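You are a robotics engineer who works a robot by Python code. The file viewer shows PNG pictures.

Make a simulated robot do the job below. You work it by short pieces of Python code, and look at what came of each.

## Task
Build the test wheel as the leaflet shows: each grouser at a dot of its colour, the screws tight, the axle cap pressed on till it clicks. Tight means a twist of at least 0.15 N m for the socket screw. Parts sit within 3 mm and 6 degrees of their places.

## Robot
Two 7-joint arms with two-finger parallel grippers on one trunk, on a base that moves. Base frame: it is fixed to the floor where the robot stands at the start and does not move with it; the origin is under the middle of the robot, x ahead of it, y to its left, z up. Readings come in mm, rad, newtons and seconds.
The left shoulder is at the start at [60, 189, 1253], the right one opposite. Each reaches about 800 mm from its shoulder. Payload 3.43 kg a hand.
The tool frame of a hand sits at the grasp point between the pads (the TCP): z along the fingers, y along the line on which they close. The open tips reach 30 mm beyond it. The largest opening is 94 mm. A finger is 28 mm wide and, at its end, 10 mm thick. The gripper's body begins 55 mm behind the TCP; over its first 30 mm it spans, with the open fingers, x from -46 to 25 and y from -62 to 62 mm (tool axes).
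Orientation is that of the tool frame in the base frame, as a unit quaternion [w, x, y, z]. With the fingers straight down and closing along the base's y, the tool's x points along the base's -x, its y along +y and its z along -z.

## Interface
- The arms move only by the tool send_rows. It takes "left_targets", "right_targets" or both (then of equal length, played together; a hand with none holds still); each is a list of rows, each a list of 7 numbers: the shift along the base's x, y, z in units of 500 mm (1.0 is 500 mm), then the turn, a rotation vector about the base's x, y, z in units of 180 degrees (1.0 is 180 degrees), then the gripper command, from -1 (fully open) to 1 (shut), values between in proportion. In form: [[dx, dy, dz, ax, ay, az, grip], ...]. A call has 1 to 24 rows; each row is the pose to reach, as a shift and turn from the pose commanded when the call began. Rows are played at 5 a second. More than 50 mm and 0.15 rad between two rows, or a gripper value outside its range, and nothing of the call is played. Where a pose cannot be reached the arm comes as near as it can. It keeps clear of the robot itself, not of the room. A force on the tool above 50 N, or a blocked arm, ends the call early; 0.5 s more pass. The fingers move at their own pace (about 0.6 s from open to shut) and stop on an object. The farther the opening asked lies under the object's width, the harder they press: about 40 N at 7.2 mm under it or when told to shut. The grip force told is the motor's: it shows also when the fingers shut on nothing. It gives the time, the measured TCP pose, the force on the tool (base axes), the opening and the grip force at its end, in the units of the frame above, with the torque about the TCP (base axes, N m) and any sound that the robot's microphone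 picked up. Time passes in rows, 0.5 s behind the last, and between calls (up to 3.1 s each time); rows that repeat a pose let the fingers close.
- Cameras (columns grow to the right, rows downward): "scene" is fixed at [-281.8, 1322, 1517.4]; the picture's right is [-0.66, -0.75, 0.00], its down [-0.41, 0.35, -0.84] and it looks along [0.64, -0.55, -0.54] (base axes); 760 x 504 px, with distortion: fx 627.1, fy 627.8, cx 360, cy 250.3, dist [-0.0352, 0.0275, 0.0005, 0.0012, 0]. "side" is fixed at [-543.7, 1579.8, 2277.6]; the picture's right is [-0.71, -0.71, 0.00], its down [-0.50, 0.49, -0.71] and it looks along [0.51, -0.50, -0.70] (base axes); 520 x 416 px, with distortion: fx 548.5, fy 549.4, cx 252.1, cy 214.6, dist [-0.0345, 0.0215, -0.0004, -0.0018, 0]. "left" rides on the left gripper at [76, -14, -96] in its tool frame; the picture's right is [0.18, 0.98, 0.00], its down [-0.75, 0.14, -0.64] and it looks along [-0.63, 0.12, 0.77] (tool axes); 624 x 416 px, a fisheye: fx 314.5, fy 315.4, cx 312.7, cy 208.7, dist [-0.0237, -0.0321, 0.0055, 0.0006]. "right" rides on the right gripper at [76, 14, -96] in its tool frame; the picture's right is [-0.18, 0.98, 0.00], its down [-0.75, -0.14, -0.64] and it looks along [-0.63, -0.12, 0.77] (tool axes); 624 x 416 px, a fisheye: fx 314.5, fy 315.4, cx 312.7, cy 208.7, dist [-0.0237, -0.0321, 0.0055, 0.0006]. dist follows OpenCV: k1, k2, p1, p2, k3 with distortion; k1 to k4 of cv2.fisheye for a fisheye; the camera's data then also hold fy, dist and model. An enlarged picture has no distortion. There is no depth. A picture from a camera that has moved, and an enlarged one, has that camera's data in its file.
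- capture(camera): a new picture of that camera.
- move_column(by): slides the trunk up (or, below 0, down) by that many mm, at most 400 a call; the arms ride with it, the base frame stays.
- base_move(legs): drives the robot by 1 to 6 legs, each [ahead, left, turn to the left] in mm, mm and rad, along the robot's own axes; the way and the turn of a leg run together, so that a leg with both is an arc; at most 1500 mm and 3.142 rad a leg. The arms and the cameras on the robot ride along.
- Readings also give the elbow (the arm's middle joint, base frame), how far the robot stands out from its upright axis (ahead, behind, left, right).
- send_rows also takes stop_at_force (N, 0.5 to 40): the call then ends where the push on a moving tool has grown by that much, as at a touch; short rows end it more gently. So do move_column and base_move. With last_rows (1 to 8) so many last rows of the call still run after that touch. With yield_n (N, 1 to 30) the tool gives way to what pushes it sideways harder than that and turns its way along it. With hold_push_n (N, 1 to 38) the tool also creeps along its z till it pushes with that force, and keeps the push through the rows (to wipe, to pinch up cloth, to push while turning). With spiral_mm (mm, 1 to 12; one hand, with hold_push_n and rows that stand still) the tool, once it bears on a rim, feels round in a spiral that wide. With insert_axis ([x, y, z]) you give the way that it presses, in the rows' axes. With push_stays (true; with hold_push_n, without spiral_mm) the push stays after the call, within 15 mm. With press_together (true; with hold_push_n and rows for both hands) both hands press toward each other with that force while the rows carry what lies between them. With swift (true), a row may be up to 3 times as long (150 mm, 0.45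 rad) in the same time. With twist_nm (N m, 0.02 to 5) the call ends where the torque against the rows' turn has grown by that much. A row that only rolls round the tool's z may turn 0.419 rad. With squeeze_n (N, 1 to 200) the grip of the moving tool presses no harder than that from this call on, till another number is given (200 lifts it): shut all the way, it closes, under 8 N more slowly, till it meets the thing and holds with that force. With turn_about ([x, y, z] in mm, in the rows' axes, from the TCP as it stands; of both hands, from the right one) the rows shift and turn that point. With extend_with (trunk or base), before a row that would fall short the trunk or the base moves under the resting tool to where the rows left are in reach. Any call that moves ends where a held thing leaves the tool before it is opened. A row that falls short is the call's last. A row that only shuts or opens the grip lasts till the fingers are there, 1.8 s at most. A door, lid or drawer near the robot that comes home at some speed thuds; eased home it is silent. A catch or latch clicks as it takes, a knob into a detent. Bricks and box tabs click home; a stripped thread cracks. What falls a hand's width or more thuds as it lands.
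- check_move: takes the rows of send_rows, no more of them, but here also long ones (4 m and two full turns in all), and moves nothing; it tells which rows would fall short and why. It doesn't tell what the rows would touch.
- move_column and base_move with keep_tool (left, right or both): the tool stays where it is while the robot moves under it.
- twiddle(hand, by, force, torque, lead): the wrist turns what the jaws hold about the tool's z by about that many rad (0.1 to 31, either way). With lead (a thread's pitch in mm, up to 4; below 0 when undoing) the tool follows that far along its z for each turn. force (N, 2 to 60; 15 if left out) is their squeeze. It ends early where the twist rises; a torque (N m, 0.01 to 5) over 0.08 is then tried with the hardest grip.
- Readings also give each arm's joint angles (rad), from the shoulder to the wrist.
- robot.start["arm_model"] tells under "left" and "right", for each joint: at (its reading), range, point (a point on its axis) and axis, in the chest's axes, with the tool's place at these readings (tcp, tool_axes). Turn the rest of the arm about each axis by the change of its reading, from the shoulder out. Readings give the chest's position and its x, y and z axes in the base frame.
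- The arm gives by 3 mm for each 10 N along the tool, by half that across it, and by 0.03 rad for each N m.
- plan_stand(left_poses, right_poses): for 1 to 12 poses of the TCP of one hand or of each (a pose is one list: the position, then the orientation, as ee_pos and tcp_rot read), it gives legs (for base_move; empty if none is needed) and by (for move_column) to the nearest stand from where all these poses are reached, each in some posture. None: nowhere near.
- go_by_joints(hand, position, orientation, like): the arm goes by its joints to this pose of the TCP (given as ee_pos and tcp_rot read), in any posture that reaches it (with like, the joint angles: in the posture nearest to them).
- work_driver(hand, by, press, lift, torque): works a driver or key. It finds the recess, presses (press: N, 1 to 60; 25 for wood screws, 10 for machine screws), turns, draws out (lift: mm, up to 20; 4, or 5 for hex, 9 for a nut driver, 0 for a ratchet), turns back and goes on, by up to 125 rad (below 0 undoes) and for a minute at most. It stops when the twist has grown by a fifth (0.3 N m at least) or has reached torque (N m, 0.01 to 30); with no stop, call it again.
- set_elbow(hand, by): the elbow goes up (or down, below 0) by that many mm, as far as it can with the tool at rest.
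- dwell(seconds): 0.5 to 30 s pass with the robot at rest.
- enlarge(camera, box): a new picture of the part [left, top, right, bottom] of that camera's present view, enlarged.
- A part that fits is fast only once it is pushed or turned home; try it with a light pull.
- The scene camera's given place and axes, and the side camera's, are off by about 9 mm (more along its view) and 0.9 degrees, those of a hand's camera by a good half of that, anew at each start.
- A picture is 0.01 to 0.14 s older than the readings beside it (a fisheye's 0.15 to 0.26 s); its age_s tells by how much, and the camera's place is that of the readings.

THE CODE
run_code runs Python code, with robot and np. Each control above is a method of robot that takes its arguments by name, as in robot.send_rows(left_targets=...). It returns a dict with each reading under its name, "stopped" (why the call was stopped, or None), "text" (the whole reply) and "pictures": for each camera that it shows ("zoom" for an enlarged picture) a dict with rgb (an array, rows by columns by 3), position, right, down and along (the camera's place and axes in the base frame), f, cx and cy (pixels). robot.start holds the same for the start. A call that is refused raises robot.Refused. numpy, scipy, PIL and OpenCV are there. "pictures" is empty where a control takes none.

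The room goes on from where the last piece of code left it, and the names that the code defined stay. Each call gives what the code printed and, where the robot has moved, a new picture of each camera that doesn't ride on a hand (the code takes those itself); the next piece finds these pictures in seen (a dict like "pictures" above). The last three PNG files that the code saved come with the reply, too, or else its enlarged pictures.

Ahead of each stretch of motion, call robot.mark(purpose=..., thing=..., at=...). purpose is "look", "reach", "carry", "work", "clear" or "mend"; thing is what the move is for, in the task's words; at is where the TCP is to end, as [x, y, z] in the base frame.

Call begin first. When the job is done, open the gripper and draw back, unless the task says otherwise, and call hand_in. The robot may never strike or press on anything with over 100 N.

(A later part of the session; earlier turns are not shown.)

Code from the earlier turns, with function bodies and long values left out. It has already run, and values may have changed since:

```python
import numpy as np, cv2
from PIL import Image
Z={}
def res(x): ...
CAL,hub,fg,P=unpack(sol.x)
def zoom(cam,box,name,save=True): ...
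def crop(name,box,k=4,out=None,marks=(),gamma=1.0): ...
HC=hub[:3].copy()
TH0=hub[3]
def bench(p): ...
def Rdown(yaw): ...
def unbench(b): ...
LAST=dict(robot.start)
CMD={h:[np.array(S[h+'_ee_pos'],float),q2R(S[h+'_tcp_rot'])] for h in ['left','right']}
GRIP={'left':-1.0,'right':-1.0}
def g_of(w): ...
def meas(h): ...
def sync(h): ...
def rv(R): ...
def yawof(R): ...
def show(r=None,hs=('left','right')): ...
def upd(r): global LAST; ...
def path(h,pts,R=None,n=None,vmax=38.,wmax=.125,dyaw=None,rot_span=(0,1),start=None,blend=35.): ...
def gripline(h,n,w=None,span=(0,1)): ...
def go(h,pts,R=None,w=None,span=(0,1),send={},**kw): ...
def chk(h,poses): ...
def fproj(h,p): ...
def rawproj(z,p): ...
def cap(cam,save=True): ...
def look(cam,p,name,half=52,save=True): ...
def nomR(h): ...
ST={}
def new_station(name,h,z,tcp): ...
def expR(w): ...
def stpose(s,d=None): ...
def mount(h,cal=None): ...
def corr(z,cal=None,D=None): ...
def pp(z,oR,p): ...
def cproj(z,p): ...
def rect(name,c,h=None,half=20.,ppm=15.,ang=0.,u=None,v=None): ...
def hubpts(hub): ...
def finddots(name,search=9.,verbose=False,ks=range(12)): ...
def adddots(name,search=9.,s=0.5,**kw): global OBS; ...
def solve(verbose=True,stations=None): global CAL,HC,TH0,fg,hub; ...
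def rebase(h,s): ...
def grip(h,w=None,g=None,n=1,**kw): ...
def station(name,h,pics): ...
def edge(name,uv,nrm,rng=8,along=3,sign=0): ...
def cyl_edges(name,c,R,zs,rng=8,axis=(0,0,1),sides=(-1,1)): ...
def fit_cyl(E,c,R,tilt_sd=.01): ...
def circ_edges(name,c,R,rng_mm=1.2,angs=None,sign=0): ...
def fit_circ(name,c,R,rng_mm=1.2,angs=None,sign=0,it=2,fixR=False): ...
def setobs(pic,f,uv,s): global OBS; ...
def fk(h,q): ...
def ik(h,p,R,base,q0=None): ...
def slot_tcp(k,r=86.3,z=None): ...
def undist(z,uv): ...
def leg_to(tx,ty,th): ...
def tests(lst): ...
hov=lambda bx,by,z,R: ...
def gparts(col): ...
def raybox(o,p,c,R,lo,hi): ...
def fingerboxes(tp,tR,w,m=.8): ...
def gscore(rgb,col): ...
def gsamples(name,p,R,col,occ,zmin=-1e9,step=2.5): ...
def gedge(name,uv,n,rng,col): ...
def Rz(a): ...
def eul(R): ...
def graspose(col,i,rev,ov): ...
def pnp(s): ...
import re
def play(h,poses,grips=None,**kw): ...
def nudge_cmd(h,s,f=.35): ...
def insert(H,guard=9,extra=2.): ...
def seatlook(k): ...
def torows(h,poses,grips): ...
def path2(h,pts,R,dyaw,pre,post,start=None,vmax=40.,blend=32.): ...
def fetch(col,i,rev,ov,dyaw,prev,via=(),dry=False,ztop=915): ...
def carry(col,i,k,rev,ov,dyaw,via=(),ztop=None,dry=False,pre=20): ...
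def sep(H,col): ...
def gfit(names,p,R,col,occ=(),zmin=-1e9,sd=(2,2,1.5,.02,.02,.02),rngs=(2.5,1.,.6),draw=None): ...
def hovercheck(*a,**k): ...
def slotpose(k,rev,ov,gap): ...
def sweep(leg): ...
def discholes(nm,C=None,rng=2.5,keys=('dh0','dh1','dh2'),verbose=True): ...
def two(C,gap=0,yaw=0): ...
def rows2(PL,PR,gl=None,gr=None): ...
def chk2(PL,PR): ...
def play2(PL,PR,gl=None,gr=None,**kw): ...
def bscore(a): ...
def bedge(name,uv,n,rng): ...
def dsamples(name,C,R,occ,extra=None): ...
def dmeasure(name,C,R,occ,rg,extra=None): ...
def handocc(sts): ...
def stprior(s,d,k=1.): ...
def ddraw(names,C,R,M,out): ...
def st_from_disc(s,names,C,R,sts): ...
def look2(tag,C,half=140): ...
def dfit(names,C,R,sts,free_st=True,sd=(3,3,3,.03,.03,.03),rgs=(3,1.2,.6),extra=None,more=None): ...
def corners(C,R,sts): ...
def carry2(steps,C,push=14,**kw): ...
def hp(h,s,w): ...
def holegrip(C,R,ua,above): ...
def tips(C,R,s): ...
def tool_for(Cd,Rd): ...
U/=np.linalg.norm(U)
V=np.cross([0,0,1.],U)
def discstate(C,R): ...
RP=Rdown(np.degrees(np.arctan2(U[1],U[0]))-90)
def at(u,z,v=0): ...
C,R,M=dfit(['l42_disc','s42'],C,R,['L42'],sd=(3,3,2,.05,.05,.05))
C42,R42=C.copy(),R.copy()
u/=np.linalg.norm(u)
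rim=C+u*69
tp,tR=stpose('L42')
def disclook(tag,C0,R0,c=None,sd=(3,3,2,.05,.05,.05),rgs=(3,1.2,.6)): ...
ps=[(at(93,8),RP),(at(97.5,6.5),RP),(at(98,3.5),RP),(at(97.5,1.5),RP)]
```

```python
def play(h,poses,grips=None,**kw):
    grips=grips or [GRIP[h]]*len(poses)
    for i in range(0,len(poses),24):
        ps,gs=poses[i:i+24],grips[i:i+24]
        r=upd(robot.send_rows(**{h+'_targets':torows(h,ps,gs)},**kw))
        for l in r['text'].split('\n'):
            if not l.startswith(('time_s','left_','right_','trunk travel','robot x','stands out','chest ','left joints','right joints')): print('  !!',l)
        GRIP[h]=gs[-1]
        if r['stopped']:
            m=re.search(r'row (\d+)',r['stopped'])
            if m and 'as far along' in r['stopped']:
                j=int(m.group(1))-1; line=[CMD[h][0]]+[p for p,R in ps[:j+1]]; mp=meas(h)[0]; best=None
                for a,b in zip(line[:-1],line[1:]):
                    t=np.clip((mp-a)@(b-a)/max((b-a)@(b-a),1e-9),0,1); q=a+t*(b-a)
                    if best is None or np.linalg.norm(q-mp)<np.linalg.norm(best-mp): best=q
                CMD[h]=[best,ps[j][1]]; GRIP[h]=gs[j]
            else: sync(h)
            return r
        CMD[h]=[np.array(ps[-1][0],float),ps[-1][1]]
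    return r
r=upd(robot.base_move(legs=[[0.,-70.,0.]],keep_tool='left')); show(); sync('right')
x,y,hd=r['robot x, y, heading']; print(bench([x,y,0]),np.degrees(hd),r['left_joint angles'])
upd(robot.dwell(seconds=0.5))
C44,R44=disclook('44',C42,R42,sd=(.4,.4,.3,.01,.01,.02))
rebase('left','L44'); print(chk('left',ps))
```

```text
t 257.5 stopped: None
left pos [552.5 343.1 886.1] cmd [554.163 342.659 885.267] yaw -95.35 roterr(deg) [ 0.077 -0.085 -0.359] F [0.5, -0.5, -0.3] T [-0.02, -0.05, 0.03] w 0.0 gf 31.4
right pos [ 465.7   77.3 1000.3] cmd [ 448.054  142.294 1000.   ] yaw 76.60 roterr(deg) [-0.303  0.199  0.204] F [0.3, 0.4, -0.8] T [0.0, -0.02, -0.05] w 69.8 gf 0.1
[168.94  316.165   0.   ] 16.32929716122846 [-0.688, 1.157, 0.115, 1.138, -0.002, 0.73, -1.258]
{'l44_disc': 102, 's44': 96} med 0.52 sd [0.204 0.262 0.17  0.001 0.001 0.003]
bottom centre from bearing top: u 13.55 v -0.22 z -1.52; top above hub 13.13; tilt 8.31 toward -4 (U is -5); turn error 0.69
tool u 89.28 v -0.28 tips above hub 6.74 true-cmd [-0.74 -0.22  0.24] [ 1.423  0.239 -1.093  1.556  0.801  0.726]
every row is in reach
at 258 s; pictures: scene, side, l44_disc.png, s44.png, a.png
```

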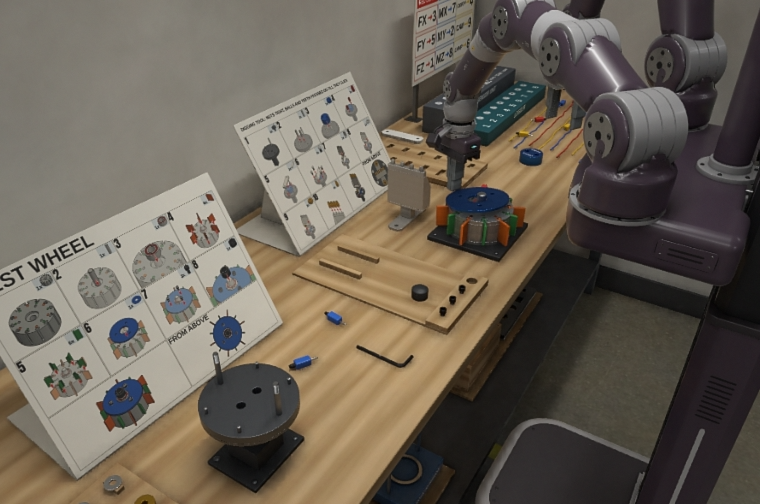

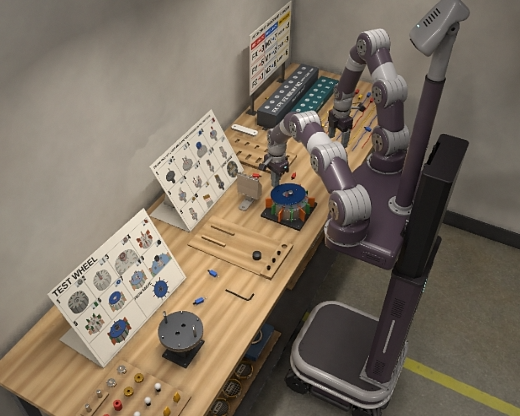

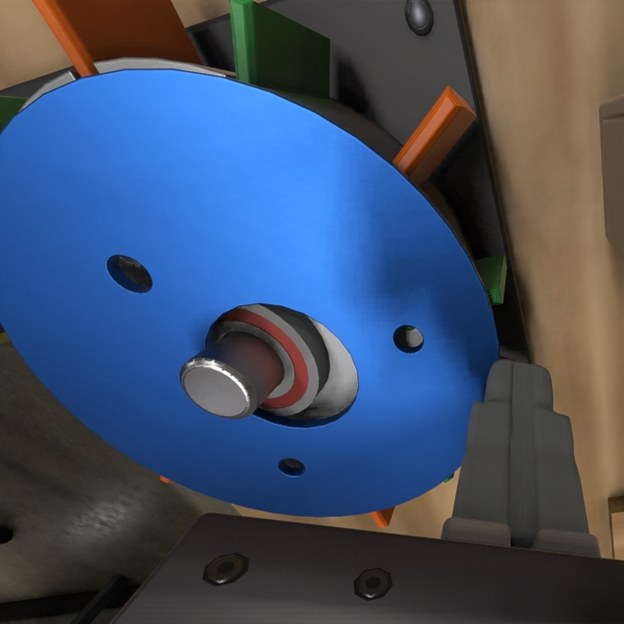

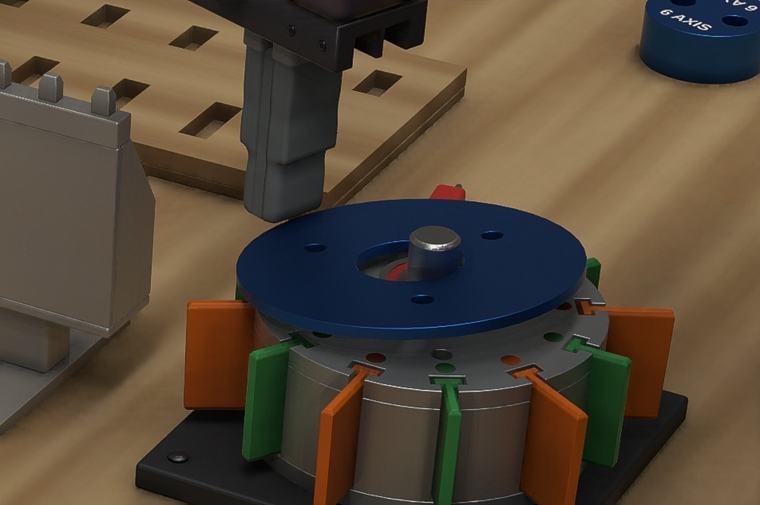

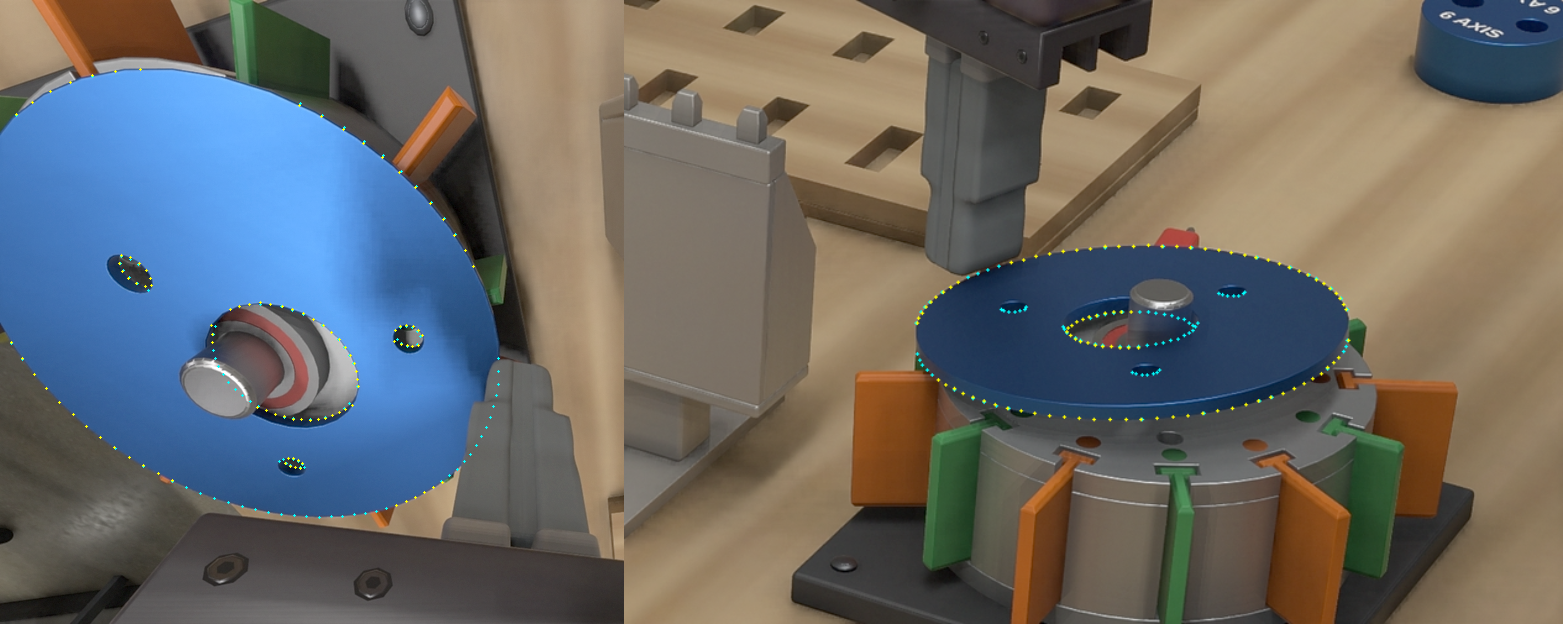

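```python
import inspect
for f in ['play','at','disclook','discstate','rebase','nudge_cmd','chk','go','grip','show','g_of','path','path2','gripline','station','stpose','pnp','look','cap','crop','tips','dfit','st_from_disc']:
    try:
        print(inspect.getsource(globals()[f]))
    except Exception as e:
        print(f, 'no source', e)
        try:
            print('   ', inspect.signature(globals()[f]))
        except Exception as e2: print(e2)
print(CMD, GRIP)
print(ps)
```

```text
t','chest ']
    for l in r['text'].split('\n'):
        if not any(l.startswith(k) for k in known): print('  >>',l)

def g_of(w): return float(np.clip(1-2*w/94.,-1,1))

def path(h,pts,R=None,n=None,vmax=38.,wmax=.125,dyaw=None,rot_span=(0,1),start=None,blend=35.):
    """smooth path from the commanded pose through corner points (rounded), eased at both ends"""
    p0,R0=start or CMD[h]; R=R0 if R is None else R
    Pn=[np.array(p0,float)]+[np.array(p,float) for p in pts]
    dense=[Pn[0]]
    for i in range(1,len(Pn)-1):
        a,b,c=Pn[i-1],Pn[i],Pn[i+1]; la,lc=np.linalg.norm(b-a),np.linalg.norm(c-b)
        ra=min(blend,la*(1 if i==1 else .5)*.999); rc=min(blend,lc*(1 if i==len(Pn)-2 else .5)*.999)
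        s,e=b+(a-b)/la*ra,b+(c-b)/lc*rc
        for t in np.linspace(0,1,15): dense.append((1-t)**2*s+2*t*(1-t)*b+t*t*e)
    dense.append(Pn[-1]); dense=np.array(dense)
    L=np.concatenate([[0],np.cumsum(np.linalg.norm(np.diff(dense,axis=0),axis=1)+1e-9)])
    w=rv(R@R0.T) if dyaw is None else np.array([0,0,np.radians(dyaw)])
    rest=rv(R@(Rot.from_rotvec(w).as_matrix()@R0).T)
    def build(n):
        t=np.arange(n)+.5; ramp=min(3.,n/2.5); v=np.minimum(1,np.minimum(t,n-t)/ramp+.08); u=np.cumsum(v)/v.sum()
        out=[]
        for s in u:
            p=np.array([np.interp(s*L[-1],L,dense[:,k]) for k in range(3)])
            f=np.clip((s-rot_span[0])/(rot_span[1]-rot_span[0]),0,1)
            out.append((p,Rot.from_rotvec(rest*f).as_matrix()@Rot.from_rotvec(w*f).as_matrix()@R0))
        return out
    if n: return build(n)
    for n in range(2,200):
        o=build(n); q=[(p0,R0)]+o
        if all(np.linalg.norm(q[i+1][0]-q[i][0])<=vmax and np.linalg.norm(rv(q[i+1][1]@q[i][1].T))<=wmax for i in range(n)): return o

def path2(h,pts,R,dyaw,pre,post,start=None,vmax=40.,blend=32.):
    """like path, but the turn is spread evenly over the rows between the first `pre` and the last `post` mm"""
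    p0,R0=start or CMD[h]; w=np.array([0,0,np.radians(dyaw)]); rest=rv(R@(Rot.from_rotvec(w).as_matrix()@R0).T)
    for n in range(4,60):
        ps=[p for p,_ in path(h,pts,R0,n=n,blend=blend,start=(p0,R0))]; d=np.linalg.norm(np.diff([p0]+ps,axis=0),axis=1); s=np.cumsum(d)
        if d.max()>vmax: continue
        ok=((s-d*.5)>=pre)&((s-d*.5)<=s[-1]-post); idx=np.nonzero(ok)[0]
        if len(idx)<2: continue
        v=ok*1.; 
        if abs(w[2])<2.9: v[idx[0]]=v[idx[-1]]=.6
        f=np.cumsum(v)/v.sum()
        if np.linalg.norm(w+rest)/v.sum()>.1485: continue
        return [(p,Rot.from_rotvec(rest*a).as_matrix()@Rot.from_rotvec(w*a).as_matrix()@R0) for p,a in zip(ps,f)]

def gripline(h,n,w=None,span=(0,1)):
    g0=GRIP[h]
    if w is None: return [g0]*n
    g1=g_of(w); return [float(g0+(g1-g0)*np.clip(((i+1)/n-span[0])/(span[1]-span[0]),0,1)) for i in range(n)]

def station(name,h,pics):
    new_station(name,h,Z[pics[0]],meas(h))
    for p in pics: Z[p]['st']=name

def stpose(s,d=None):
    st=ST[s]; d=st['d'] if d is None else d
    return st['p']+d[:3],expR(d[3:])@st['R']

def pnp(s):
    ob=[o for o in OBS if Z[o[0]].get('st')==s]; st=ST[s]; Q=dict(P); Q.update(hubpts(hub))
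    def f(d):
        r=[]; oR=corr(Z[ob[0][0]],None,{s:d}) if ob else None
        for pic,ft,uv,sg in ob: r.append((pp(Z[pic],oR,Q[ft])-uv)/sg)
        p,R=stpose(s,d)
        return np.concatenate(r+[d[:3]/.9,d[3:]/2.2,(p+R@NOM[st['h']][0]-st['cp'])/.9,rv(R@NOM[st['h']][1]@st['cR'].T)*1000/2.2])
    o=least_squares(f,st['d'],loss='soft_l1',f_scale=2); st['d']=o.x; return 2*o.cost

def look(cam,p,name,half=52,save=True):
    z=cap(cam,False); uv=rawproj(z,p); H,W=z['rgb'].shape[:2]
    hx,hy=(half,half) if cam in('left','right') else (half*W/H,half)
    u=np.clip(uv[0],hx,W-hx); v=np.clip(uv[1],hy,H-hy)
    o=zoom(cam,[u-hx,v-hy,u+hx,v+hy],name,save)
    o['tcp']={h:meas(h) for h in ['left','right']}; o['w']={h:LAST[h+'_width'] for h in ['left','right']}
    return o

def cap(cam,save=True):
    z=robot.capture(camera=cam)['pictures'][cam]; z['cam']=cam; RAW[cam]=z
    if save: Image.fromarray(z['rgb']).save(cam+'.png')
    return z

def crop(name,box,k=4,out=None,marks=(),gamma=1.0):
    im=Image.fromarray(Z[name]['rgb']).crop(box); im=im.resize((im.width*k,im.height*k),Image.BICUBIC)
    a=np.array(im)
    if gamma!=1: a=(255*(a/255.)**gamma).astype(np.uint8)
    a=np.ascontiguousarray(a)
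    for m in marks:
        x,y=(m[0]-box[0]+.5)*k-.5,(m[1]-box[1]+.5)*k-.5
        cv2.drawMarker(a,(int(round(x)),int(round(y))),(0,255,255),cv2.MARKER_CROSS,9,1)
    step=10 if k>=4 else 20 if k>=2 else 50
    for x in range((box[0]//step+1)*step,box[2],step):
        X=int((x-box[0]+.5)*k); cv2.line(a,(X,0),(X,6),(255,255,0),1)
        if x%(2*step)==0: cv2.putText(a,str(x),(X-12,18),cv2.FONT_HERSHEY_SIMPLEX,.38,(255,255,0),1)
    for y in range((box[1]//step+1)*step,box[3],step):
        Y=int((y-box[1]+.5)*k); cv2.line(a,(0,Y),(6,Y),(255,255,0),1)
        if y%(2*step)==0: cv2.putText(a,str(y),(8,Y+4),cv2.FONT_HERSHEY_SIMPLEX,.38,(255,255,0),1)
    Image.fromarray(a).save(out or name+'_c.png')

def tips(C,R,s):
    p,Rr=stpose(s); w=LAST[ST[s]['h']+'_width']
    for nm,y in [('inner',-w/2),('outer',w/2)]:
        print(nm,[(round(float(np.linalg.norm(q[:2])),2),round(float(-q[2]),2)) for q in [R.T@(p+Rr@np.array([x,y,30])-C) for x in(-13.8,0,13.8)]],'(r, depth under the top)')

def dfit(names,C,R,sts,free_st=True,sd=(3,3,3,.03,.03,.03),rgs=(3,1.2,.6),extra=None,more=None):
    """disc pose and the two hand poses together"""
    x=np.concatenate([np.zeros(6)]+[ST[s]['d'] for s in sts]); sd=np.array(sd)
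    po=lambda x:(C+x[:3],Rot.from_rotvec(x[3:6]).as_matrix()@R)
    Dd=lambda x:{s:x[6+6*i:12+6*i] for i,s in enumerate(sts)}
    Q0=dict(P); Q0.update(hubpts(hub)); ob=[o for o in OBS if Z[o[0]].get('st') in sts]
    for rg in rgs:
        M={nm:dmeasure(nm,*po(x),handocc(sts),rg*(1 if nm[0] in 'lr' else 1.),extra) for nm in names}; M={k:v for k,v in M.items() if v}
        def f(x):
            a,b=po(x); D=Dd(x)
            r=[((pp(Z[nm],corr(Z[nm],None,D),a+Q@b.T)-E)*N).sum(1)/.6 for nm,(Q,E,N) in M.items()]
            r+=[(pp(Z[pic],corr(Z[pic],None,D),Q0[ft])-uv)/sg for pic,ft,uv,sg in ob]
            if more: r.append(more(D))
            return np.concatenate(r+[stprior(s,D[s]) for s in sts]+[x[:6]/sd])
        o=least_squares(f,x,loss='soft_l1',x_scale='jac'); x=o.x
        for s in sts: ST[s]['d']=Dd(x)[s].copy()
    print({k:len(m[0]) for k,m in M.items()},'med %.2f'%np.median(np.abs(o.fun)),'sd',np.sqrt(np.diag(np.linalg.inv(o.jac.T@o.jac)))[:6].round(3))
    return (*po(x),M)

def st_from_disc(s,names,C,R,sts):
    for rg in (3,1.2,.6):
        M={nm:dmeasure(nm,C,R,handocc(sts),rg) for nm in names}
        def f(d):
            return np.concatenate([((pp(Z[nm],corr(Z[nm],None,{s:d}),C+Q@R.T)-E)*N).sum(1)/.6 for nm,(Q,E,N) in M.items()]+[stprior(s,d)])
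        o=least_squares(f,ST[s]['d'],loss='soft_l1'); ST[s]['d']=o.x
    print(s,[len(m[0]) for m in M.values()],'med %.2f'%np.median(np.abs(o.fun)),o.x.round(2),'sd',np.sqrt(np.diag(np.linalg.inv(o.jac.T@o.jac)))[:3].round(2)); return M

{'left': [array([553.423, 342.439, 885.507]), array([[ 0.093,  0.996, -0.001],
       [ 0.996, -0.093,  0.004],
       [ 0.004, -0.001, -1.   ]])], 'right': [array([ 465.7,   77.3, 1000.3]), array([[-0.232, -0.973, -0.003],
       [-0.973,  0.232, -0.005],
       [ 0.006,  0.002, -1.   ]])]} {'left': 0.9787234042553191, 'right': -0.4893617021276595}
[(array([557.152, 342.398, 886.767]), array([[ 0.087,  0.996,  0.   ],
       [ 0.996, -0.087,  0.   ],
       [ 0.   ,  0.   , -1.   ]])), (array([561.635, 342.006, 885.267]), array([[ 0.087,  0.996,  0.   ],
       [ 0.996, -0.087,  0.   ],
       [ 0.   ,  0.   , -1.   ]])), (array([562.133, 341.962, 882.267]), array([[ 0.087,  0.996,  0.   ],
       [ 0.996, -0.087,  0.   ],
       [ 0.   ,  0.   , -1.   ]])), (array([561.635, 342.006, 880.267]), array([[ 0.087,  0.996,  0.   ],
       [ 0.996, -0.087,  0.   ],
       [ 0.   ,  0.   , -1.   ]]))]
at 258 s; pictures: none, as the robot has not moved
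```

```python
robot.mark(purpose='reach',thing='rim of the blue disc',at=[float(x) for x in ps[-1][0]])
ps=[(at(93,8),RP),(at(97.5,6.5),RP),(at(97.8,3.5),RP),(at(96.5,2.0),RP)]
r=play('left',ps,stop_at_force=5); show(r,hs=['left'])
upd(robot.dwell(0.5)); show(hs=['left'])
C45,R45=disclook('45',C44,R44)
```

```text
t 259.1 stopped: None
left pos [560.  342.9 883.5] cmd [560.638 342.093 880.767] yaw -94.78 roterr(deg) [-0.092 -0.239  0.211] F [-0.5, -0.3, -0.6] T [0.0, 0.0, 0.0] w 0.0 gf 31.1
  >> left joints allow a turn about the tool's z of: [1.745, -4.189]
Traceback (most recent call last):
  File "code107", line 4, in <module>
    upd(robot.dwell(0.5)); show(hs=['left'])
        ~~~~~~~~~~~^^^^^
TypeError: Robot.__getattr__.<locals>.call() takes 0 positional arguments but 1 was given
at 259 s; pictures: scene, side
```

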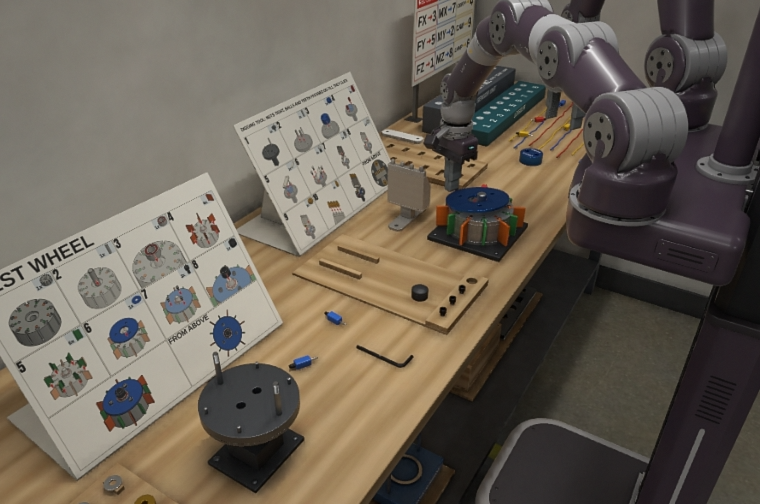

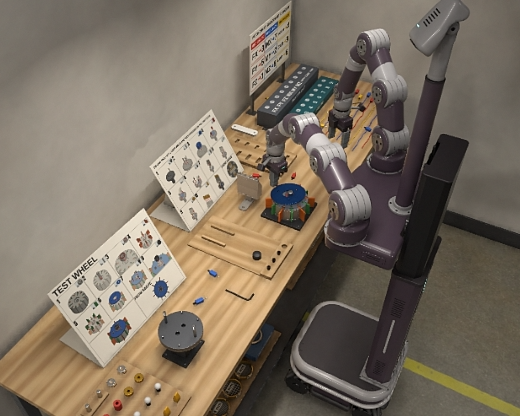

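```python
C45,R45=disclook('45',C44,R44)
```

```text
{'l45_disc': 116, 's45': 101} med 0.55 sd [0.608 0.802 0.524 0.001 0.001 0.003]
bottom centre from bearing top: u 13.82 v -0.52 z -1.73; top above hub 12.92; tilt 8.29 toward -4 (U is -5); turn error 0.79
tool u 98.15 v -0.50 tips above hub 3.05 true-cmd [ 1.604 -0.646  1.054] [ 2.242 -1.453 -1.679  1.377  0.757  0.667]
at 259 s; pictures: l45_disc.png, s45.png, a.png
```

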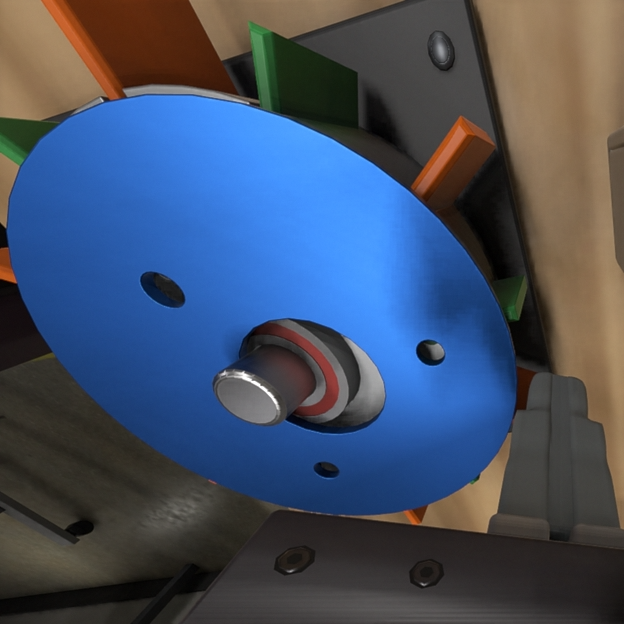

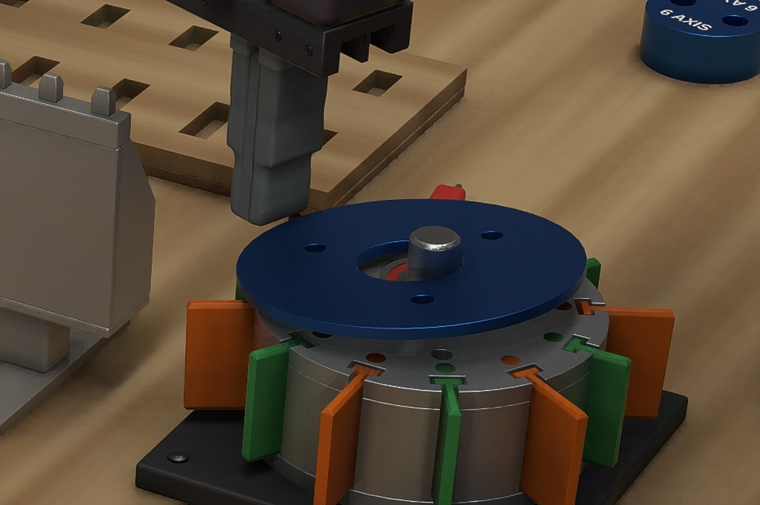

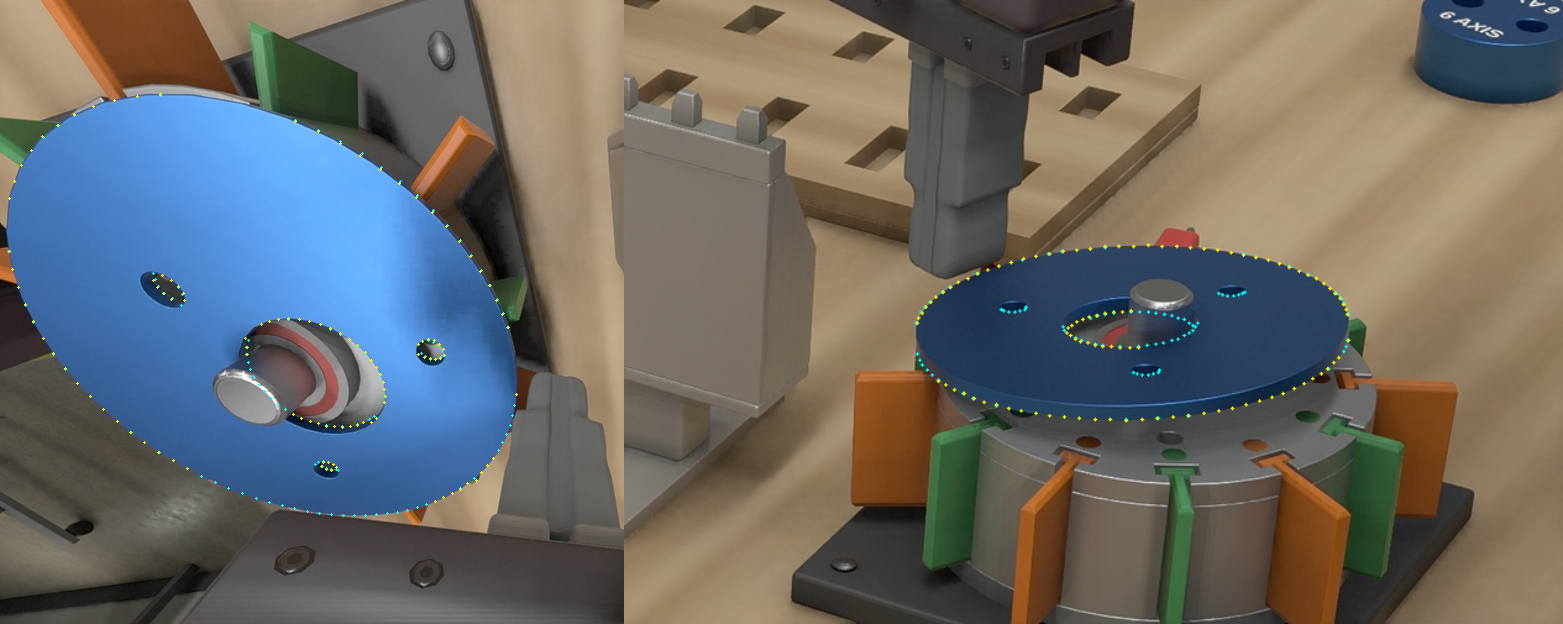

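```python
ps=[(at(95,1.2,.4),RP),(at(92,.9,.5),RP)]+[(at(u,.9,.5),RP) for u in (89,86,83.5,81.5,80,79,78.3)]
print(chk('left',ps))
robot.mark(purpose='work',thing='blue disc, slid home over the bearing',at=[float(x) for x in ps[-1][0]])
r=play('left',ps,stop_at_force=6); show(r,hs=['left'])
```

```text
every row is in reach
t 261.1 stopped: None
left pos [541.9 345.4 880. ] cmd [542.551 344.175 879.667] yaw -94.78 roterr(deg) [-0.092 -0.239  0.211] F [0.7, -0.2, 0.4] T [-0.04, -0.01, 0.02] w 0.0 gf 31.8
  >> left joints allow a turn about the tool's z of: [1.745, -4.189]
at 261 s; pictures: scene, side
```

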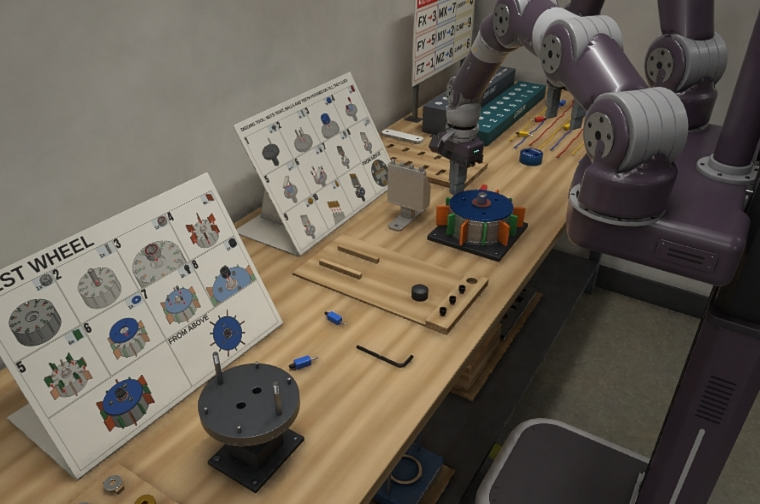

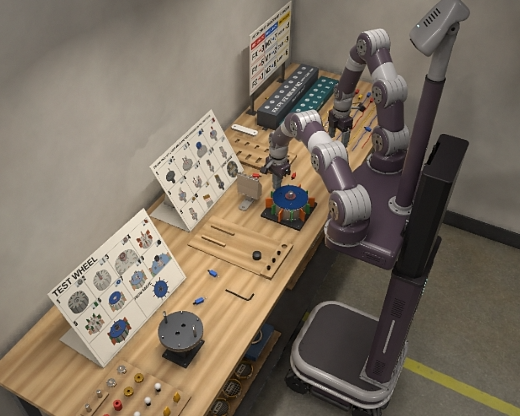

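```python
Cf=np.array([P['bring'][0],P['bring'][1],HC[2]+5]); Rf=Rz(TH0+30+.7)
look('left',HC+U*30,'l46a',150); look('scene',HC+U*30+[0,0,10],'s46a',46)
print(eul(R45),eul(Rf))
```

```text
[17.585  7.693  3.102] [17.288  0.     0.   ]
at 261 s; pictures: l46a.png, s46a.png
```

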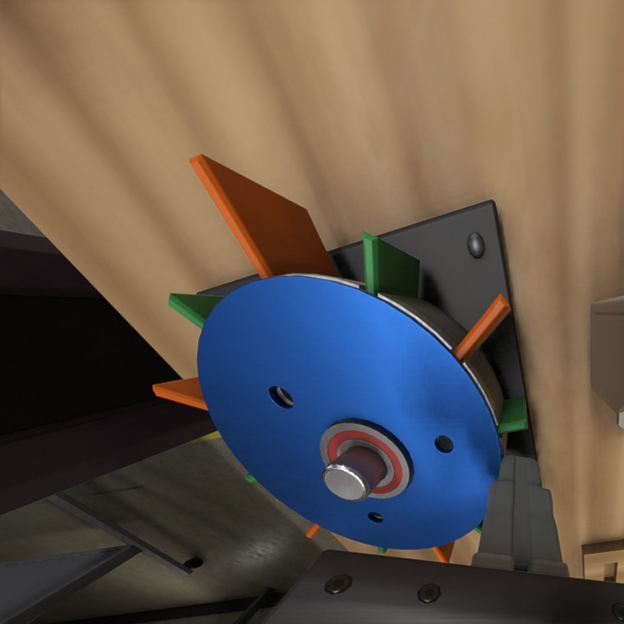

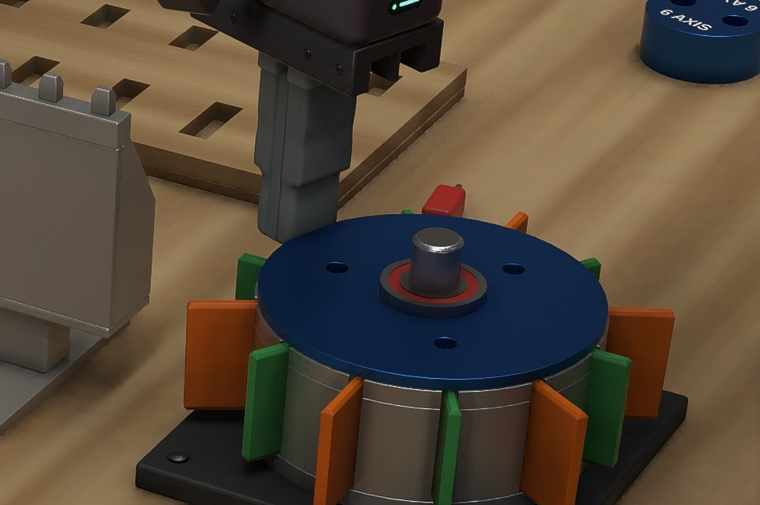

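```python
C46,R46=disclook('46',Cf,Rf,c=HC,sd=(2,2,1,.02,.02,.05),rgs=(5,2,1,.6))
for i in range(3):
    look('left',P['hole%d'%i]+[0,0,5],'l46_h%d'%i,26,save=False); Z['l46_h%d'%i]['st']='L46'
ims=[Image.fromarray(Z['l46_h%d'%i]['rgb']).resize((520,520)) for i in range(3)]
W=Image.new('RGB',(1560,520))
for i,im in enumerate(ims): W.paste(Image.fromarray((255*(np.array(im)/255.)**.6).astype(np.uint8)),(520*i,0))
W.save('b.png')
```

```text
{'l46_disc': 93, 's46': 78} med 0.35 sd [0.464 0.611 0.409 0.001 0.001 0.004]
bottom centre from bearing top: u 0.49 v -0.13 z -10.31; top above hub 4.39; tilt 0.14 toward -18 (U is -5); turn error 0.89
tool u 79.07 v 1.00 tips above hub 0.89 true-cmd [ 0.805  0.427 -0.013] [ 1.456 -0.798 -0.346  0.484 -1.69   0.543]
at 261 s; pictures: s46.png, a.png, b.png
```

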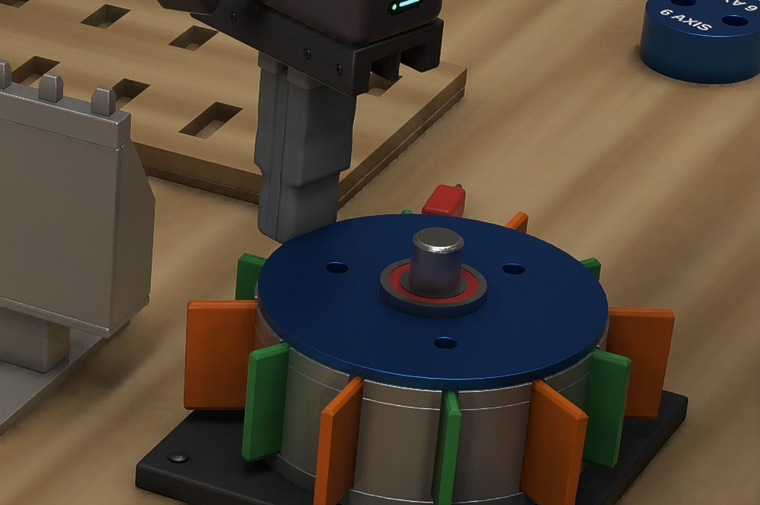

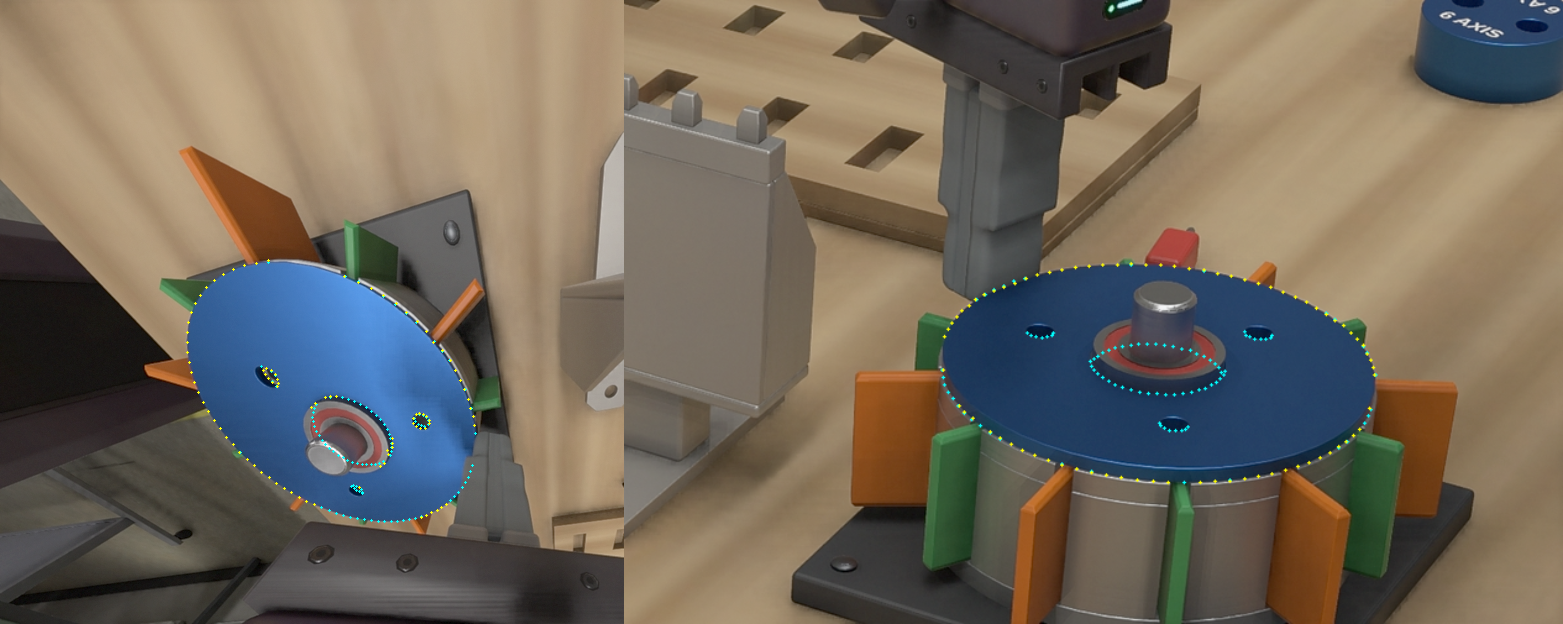

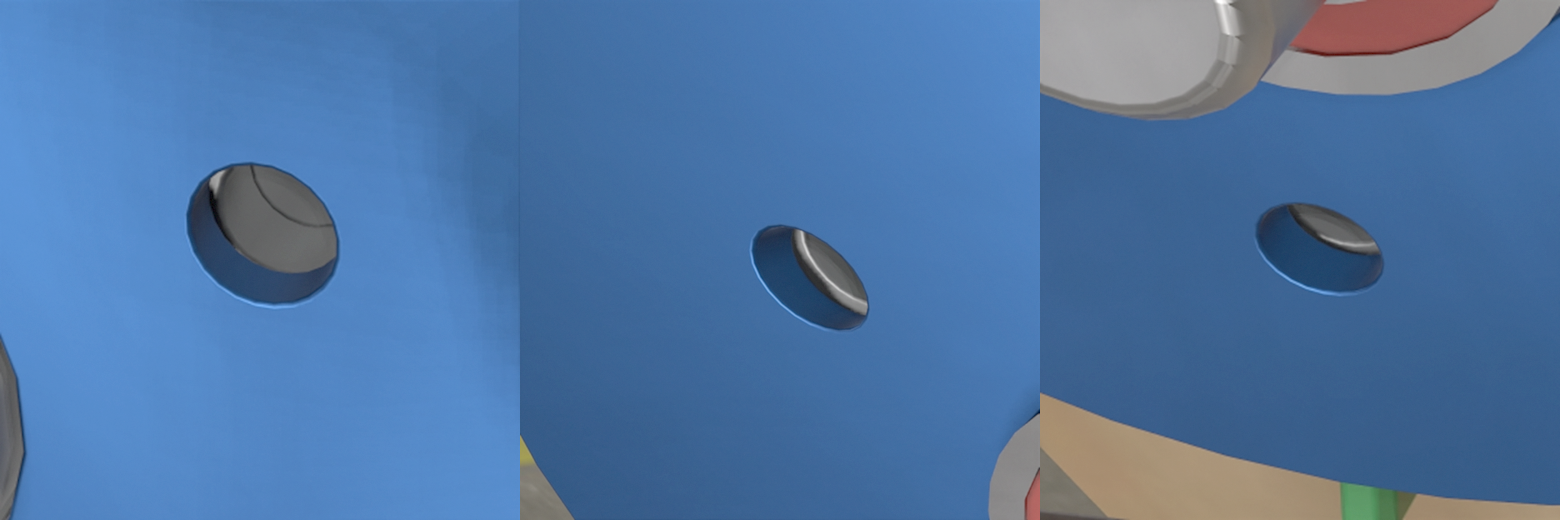

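```python
def holeview(names,out='b.png',zt=None):
    ims=[]
    for nm,i in names:
        zt_=C46[2] if zt is None else zt
        c0=P['hole%d'%i].copy(); c0[2]=zt_
        c,R,e,E=fit_circ(nm,c0,4.45,1.0,it=3)
        print(nm,'disc hole',(c-c0)[:2].round(2),'R %.2f e %.2f'%(R,e))
        im,W,uv=rect(nm,c0,h=zt_-5,half=8,ppm=32); im=np.ascontiguousarray((255*(im/255.)**.6).astype(np.uint8))
        def dr(cc,RR,col):
            for a in np.linspace(0,2*np.pi,48,endpoint=False):
                q=np.array([cc[0]+RR*np.cos(a),cc[1]+RR*np.sin(a)])-c0[:2]
                cv2.circle(im,(int(round(255.5-q[1]*32)),int(round(255.5-q[0]*32))),1,col,-1)
        dr(c,R,(255,255,0)); dr(c0,4.25,(255,0,0)); ims.append(im)
    Image.fromarray(np.hstack(ims)).save(out)
holeview([('l46_h%d'%i,i) for i in range(3)])
```

```text
l46_h0 disc hole [0.76 0.15] R 4.74 e 0.01
l46_h1 disc hole [-0.17 -1.23] R 4.71 e 0.02
l46_h2 disc hole [ 0.38 -0.22] R 4.65 e 0.30
at 261 s; pictures: b.png
```

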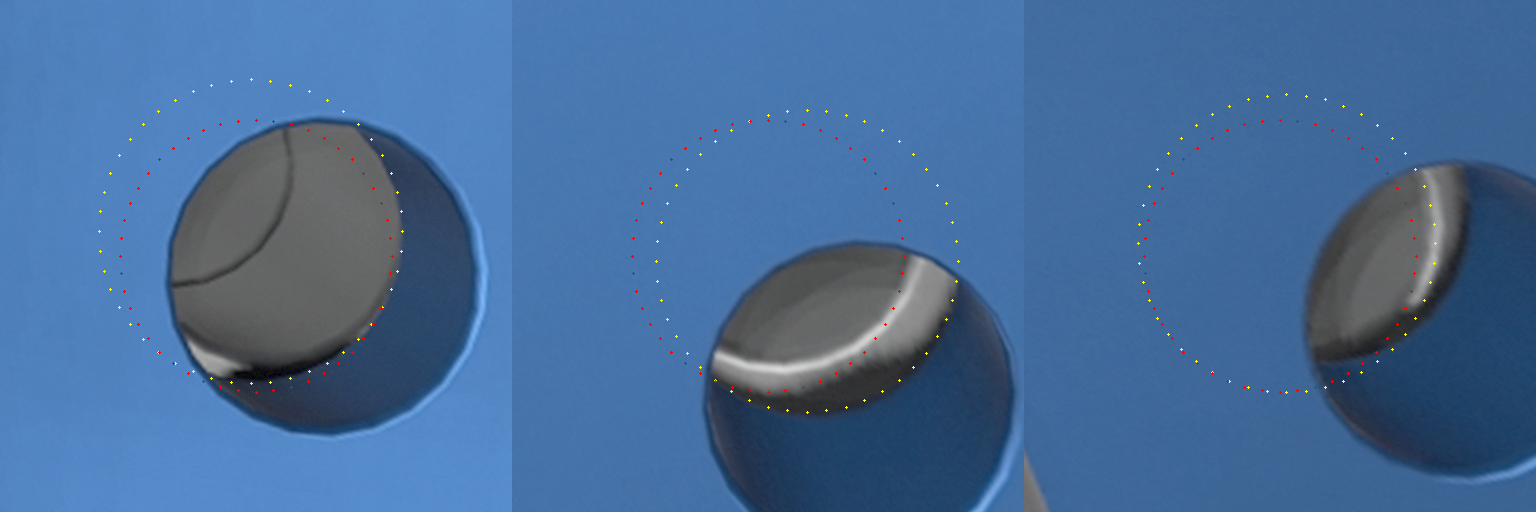

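```python
zoom('scene',[150,255,276,339],'leaf78')
look('scene',P['s2']+[20,0,-8],'s47',32)
```

```text
at 261 s; pictures: leaf78.png, s47.png
```

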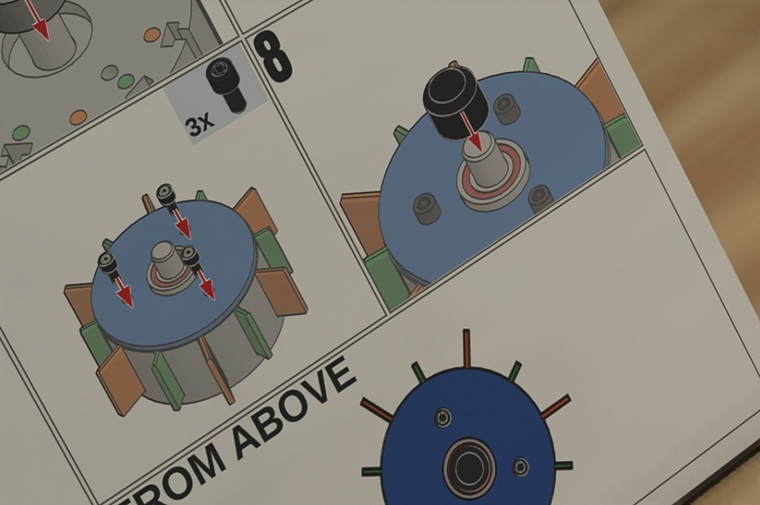

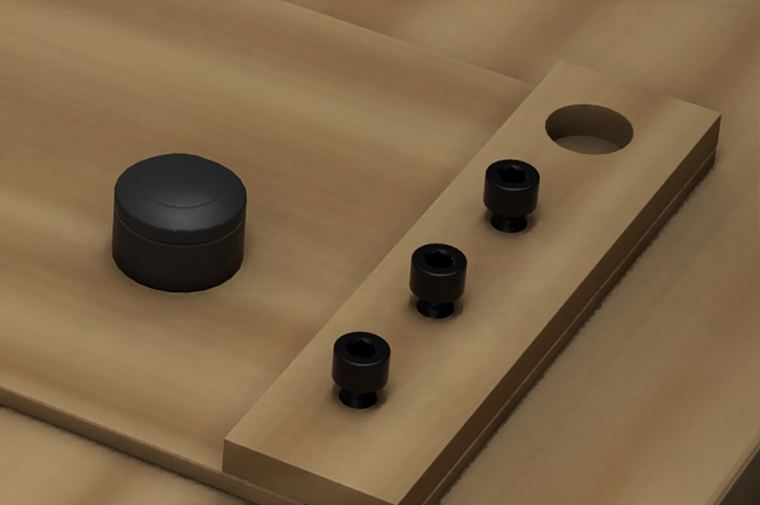

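```python
rebase('left','L46')
RS=Rdown(-45)
hov=P['s1']+[0,0,31.3+7]
p0=CMD['left'][0]
ps=path('left',[p0+U*3+[0,0,6],p0+U*2+[0,0,50],hov+[0,0,68],hov],RS,rot_span=(.15,.8))
print(len(ps),chk('left',ps))
for p,R in ps: print(bench(p).round(0),round(p[2]-30-HC[2]),round(yawof(R)))
print(chk('left',[(P['s1']+[0,0,23],RS)]))
for i in range(3): print(i,chk('left',[(P['hole%d'%i]+[0,0,40],RS),(P['hole%d'%i]+[0,0,80],RS)]))
print(LAST['left_joints'] if 'left_joints' in LAST else LAST.keys())
```

```text
14 every row is in reach
[620. 176. 888.] 9 -95
[621. 176. 909.] 30 -95
[610. 196. 928.] 49 -95
[593. 226. 927.] 48 -88
[576. 257. 925.] 46 -81
[559. 288. 924.] 45 -75
[542. 319. 922.] 43 -68
[524. 350. 920.] 41 -61
[507. 381. 919.] 40 -55
[490. 412. 917.] 38 -48
[474. 441. 906.] 28 -45
[470. 448. 876.] -3 -45
[470. 448. 856.] -23 -45
[470. 448. 847.] -32 -45
every row is in reach
0 every row is in reach
1 every row is in reach
2 every row is in reach
dict_keys(['stopped', 'text', 'time_s', 'left_ee_pos', 'left_tcp_rot', 'left_wrist_force', 'left_ft_torque', 'left_width', 'left_grasp_force', 'left_joint angles', 'left_elbow', 'right_ee_pos', 'right_tcp_rot', 'right_wrist_force', 'right_ft_torque', 'right_width', 'right_grasp_force', 'right_joint angles', 'right_elbow', "left joints allow a turn about the tool's z of", 'trunk travel left (down, up)', 'robot x, y, heading', 'stands out', 'chest position', 'chest axes', 'pictures'])
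at 261 s; pictures: scene, side
```

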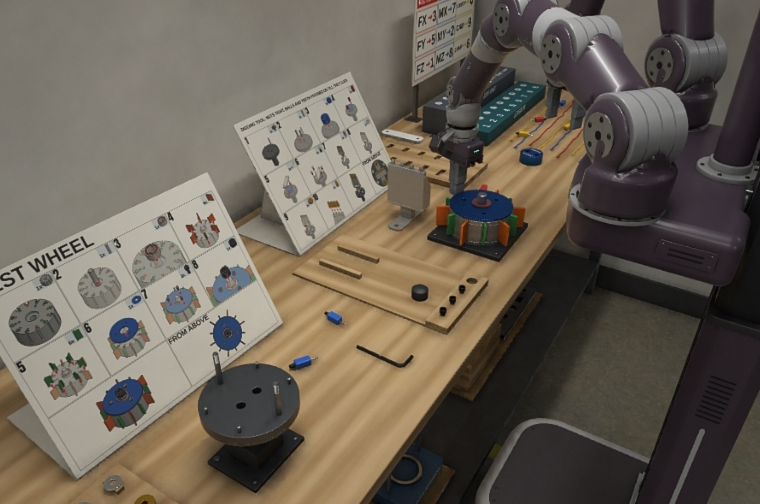

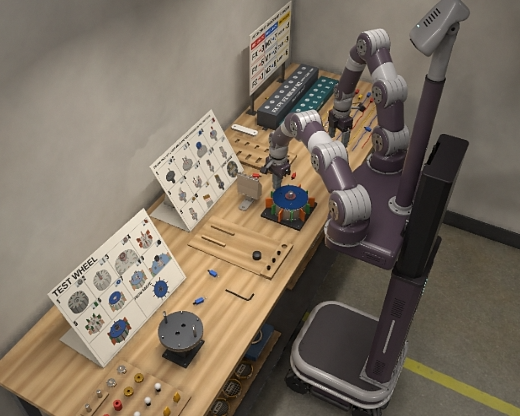

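```python
robot.mark(purpose='reach',thing='first socket screw',at=[float(x) for x in P['s1']+[0,0,23.5]])
ps=[(p0+U*2+[0,0,2],CMD['left'][1])]+ps+[ps[-1]]
gs=gripline('left',len(ps),28,(.25,.7))
r=play('left',ps,gs,squeeze_n=200); show(r,hs=['left'])
look('left',P['s2']+[10,0,0],'l48',110); look('left',P['s1'],'l48_1',45); station('L48','left',['l48','l48_1'])
look('scene',P['s1']+[0,0,10],'s48',30)
```

```text
t 264.9 stopped: None
left pos [322.5 562.8 848.8] cmd [324.679 562.597 846.906] yaw -45.03 roterr(deg) [-0.256 -0.018 -0.028] F [-0.2, 0.5, -0.6] T [0.01, -0.02, -0.01] w 27.6 gf 0.0
  >> left joints allow a turn about the tool's z of: [4.887, -3.84]
at 265 s; pictures: scene, side, l48.png, l48_1.png, s48.png
```

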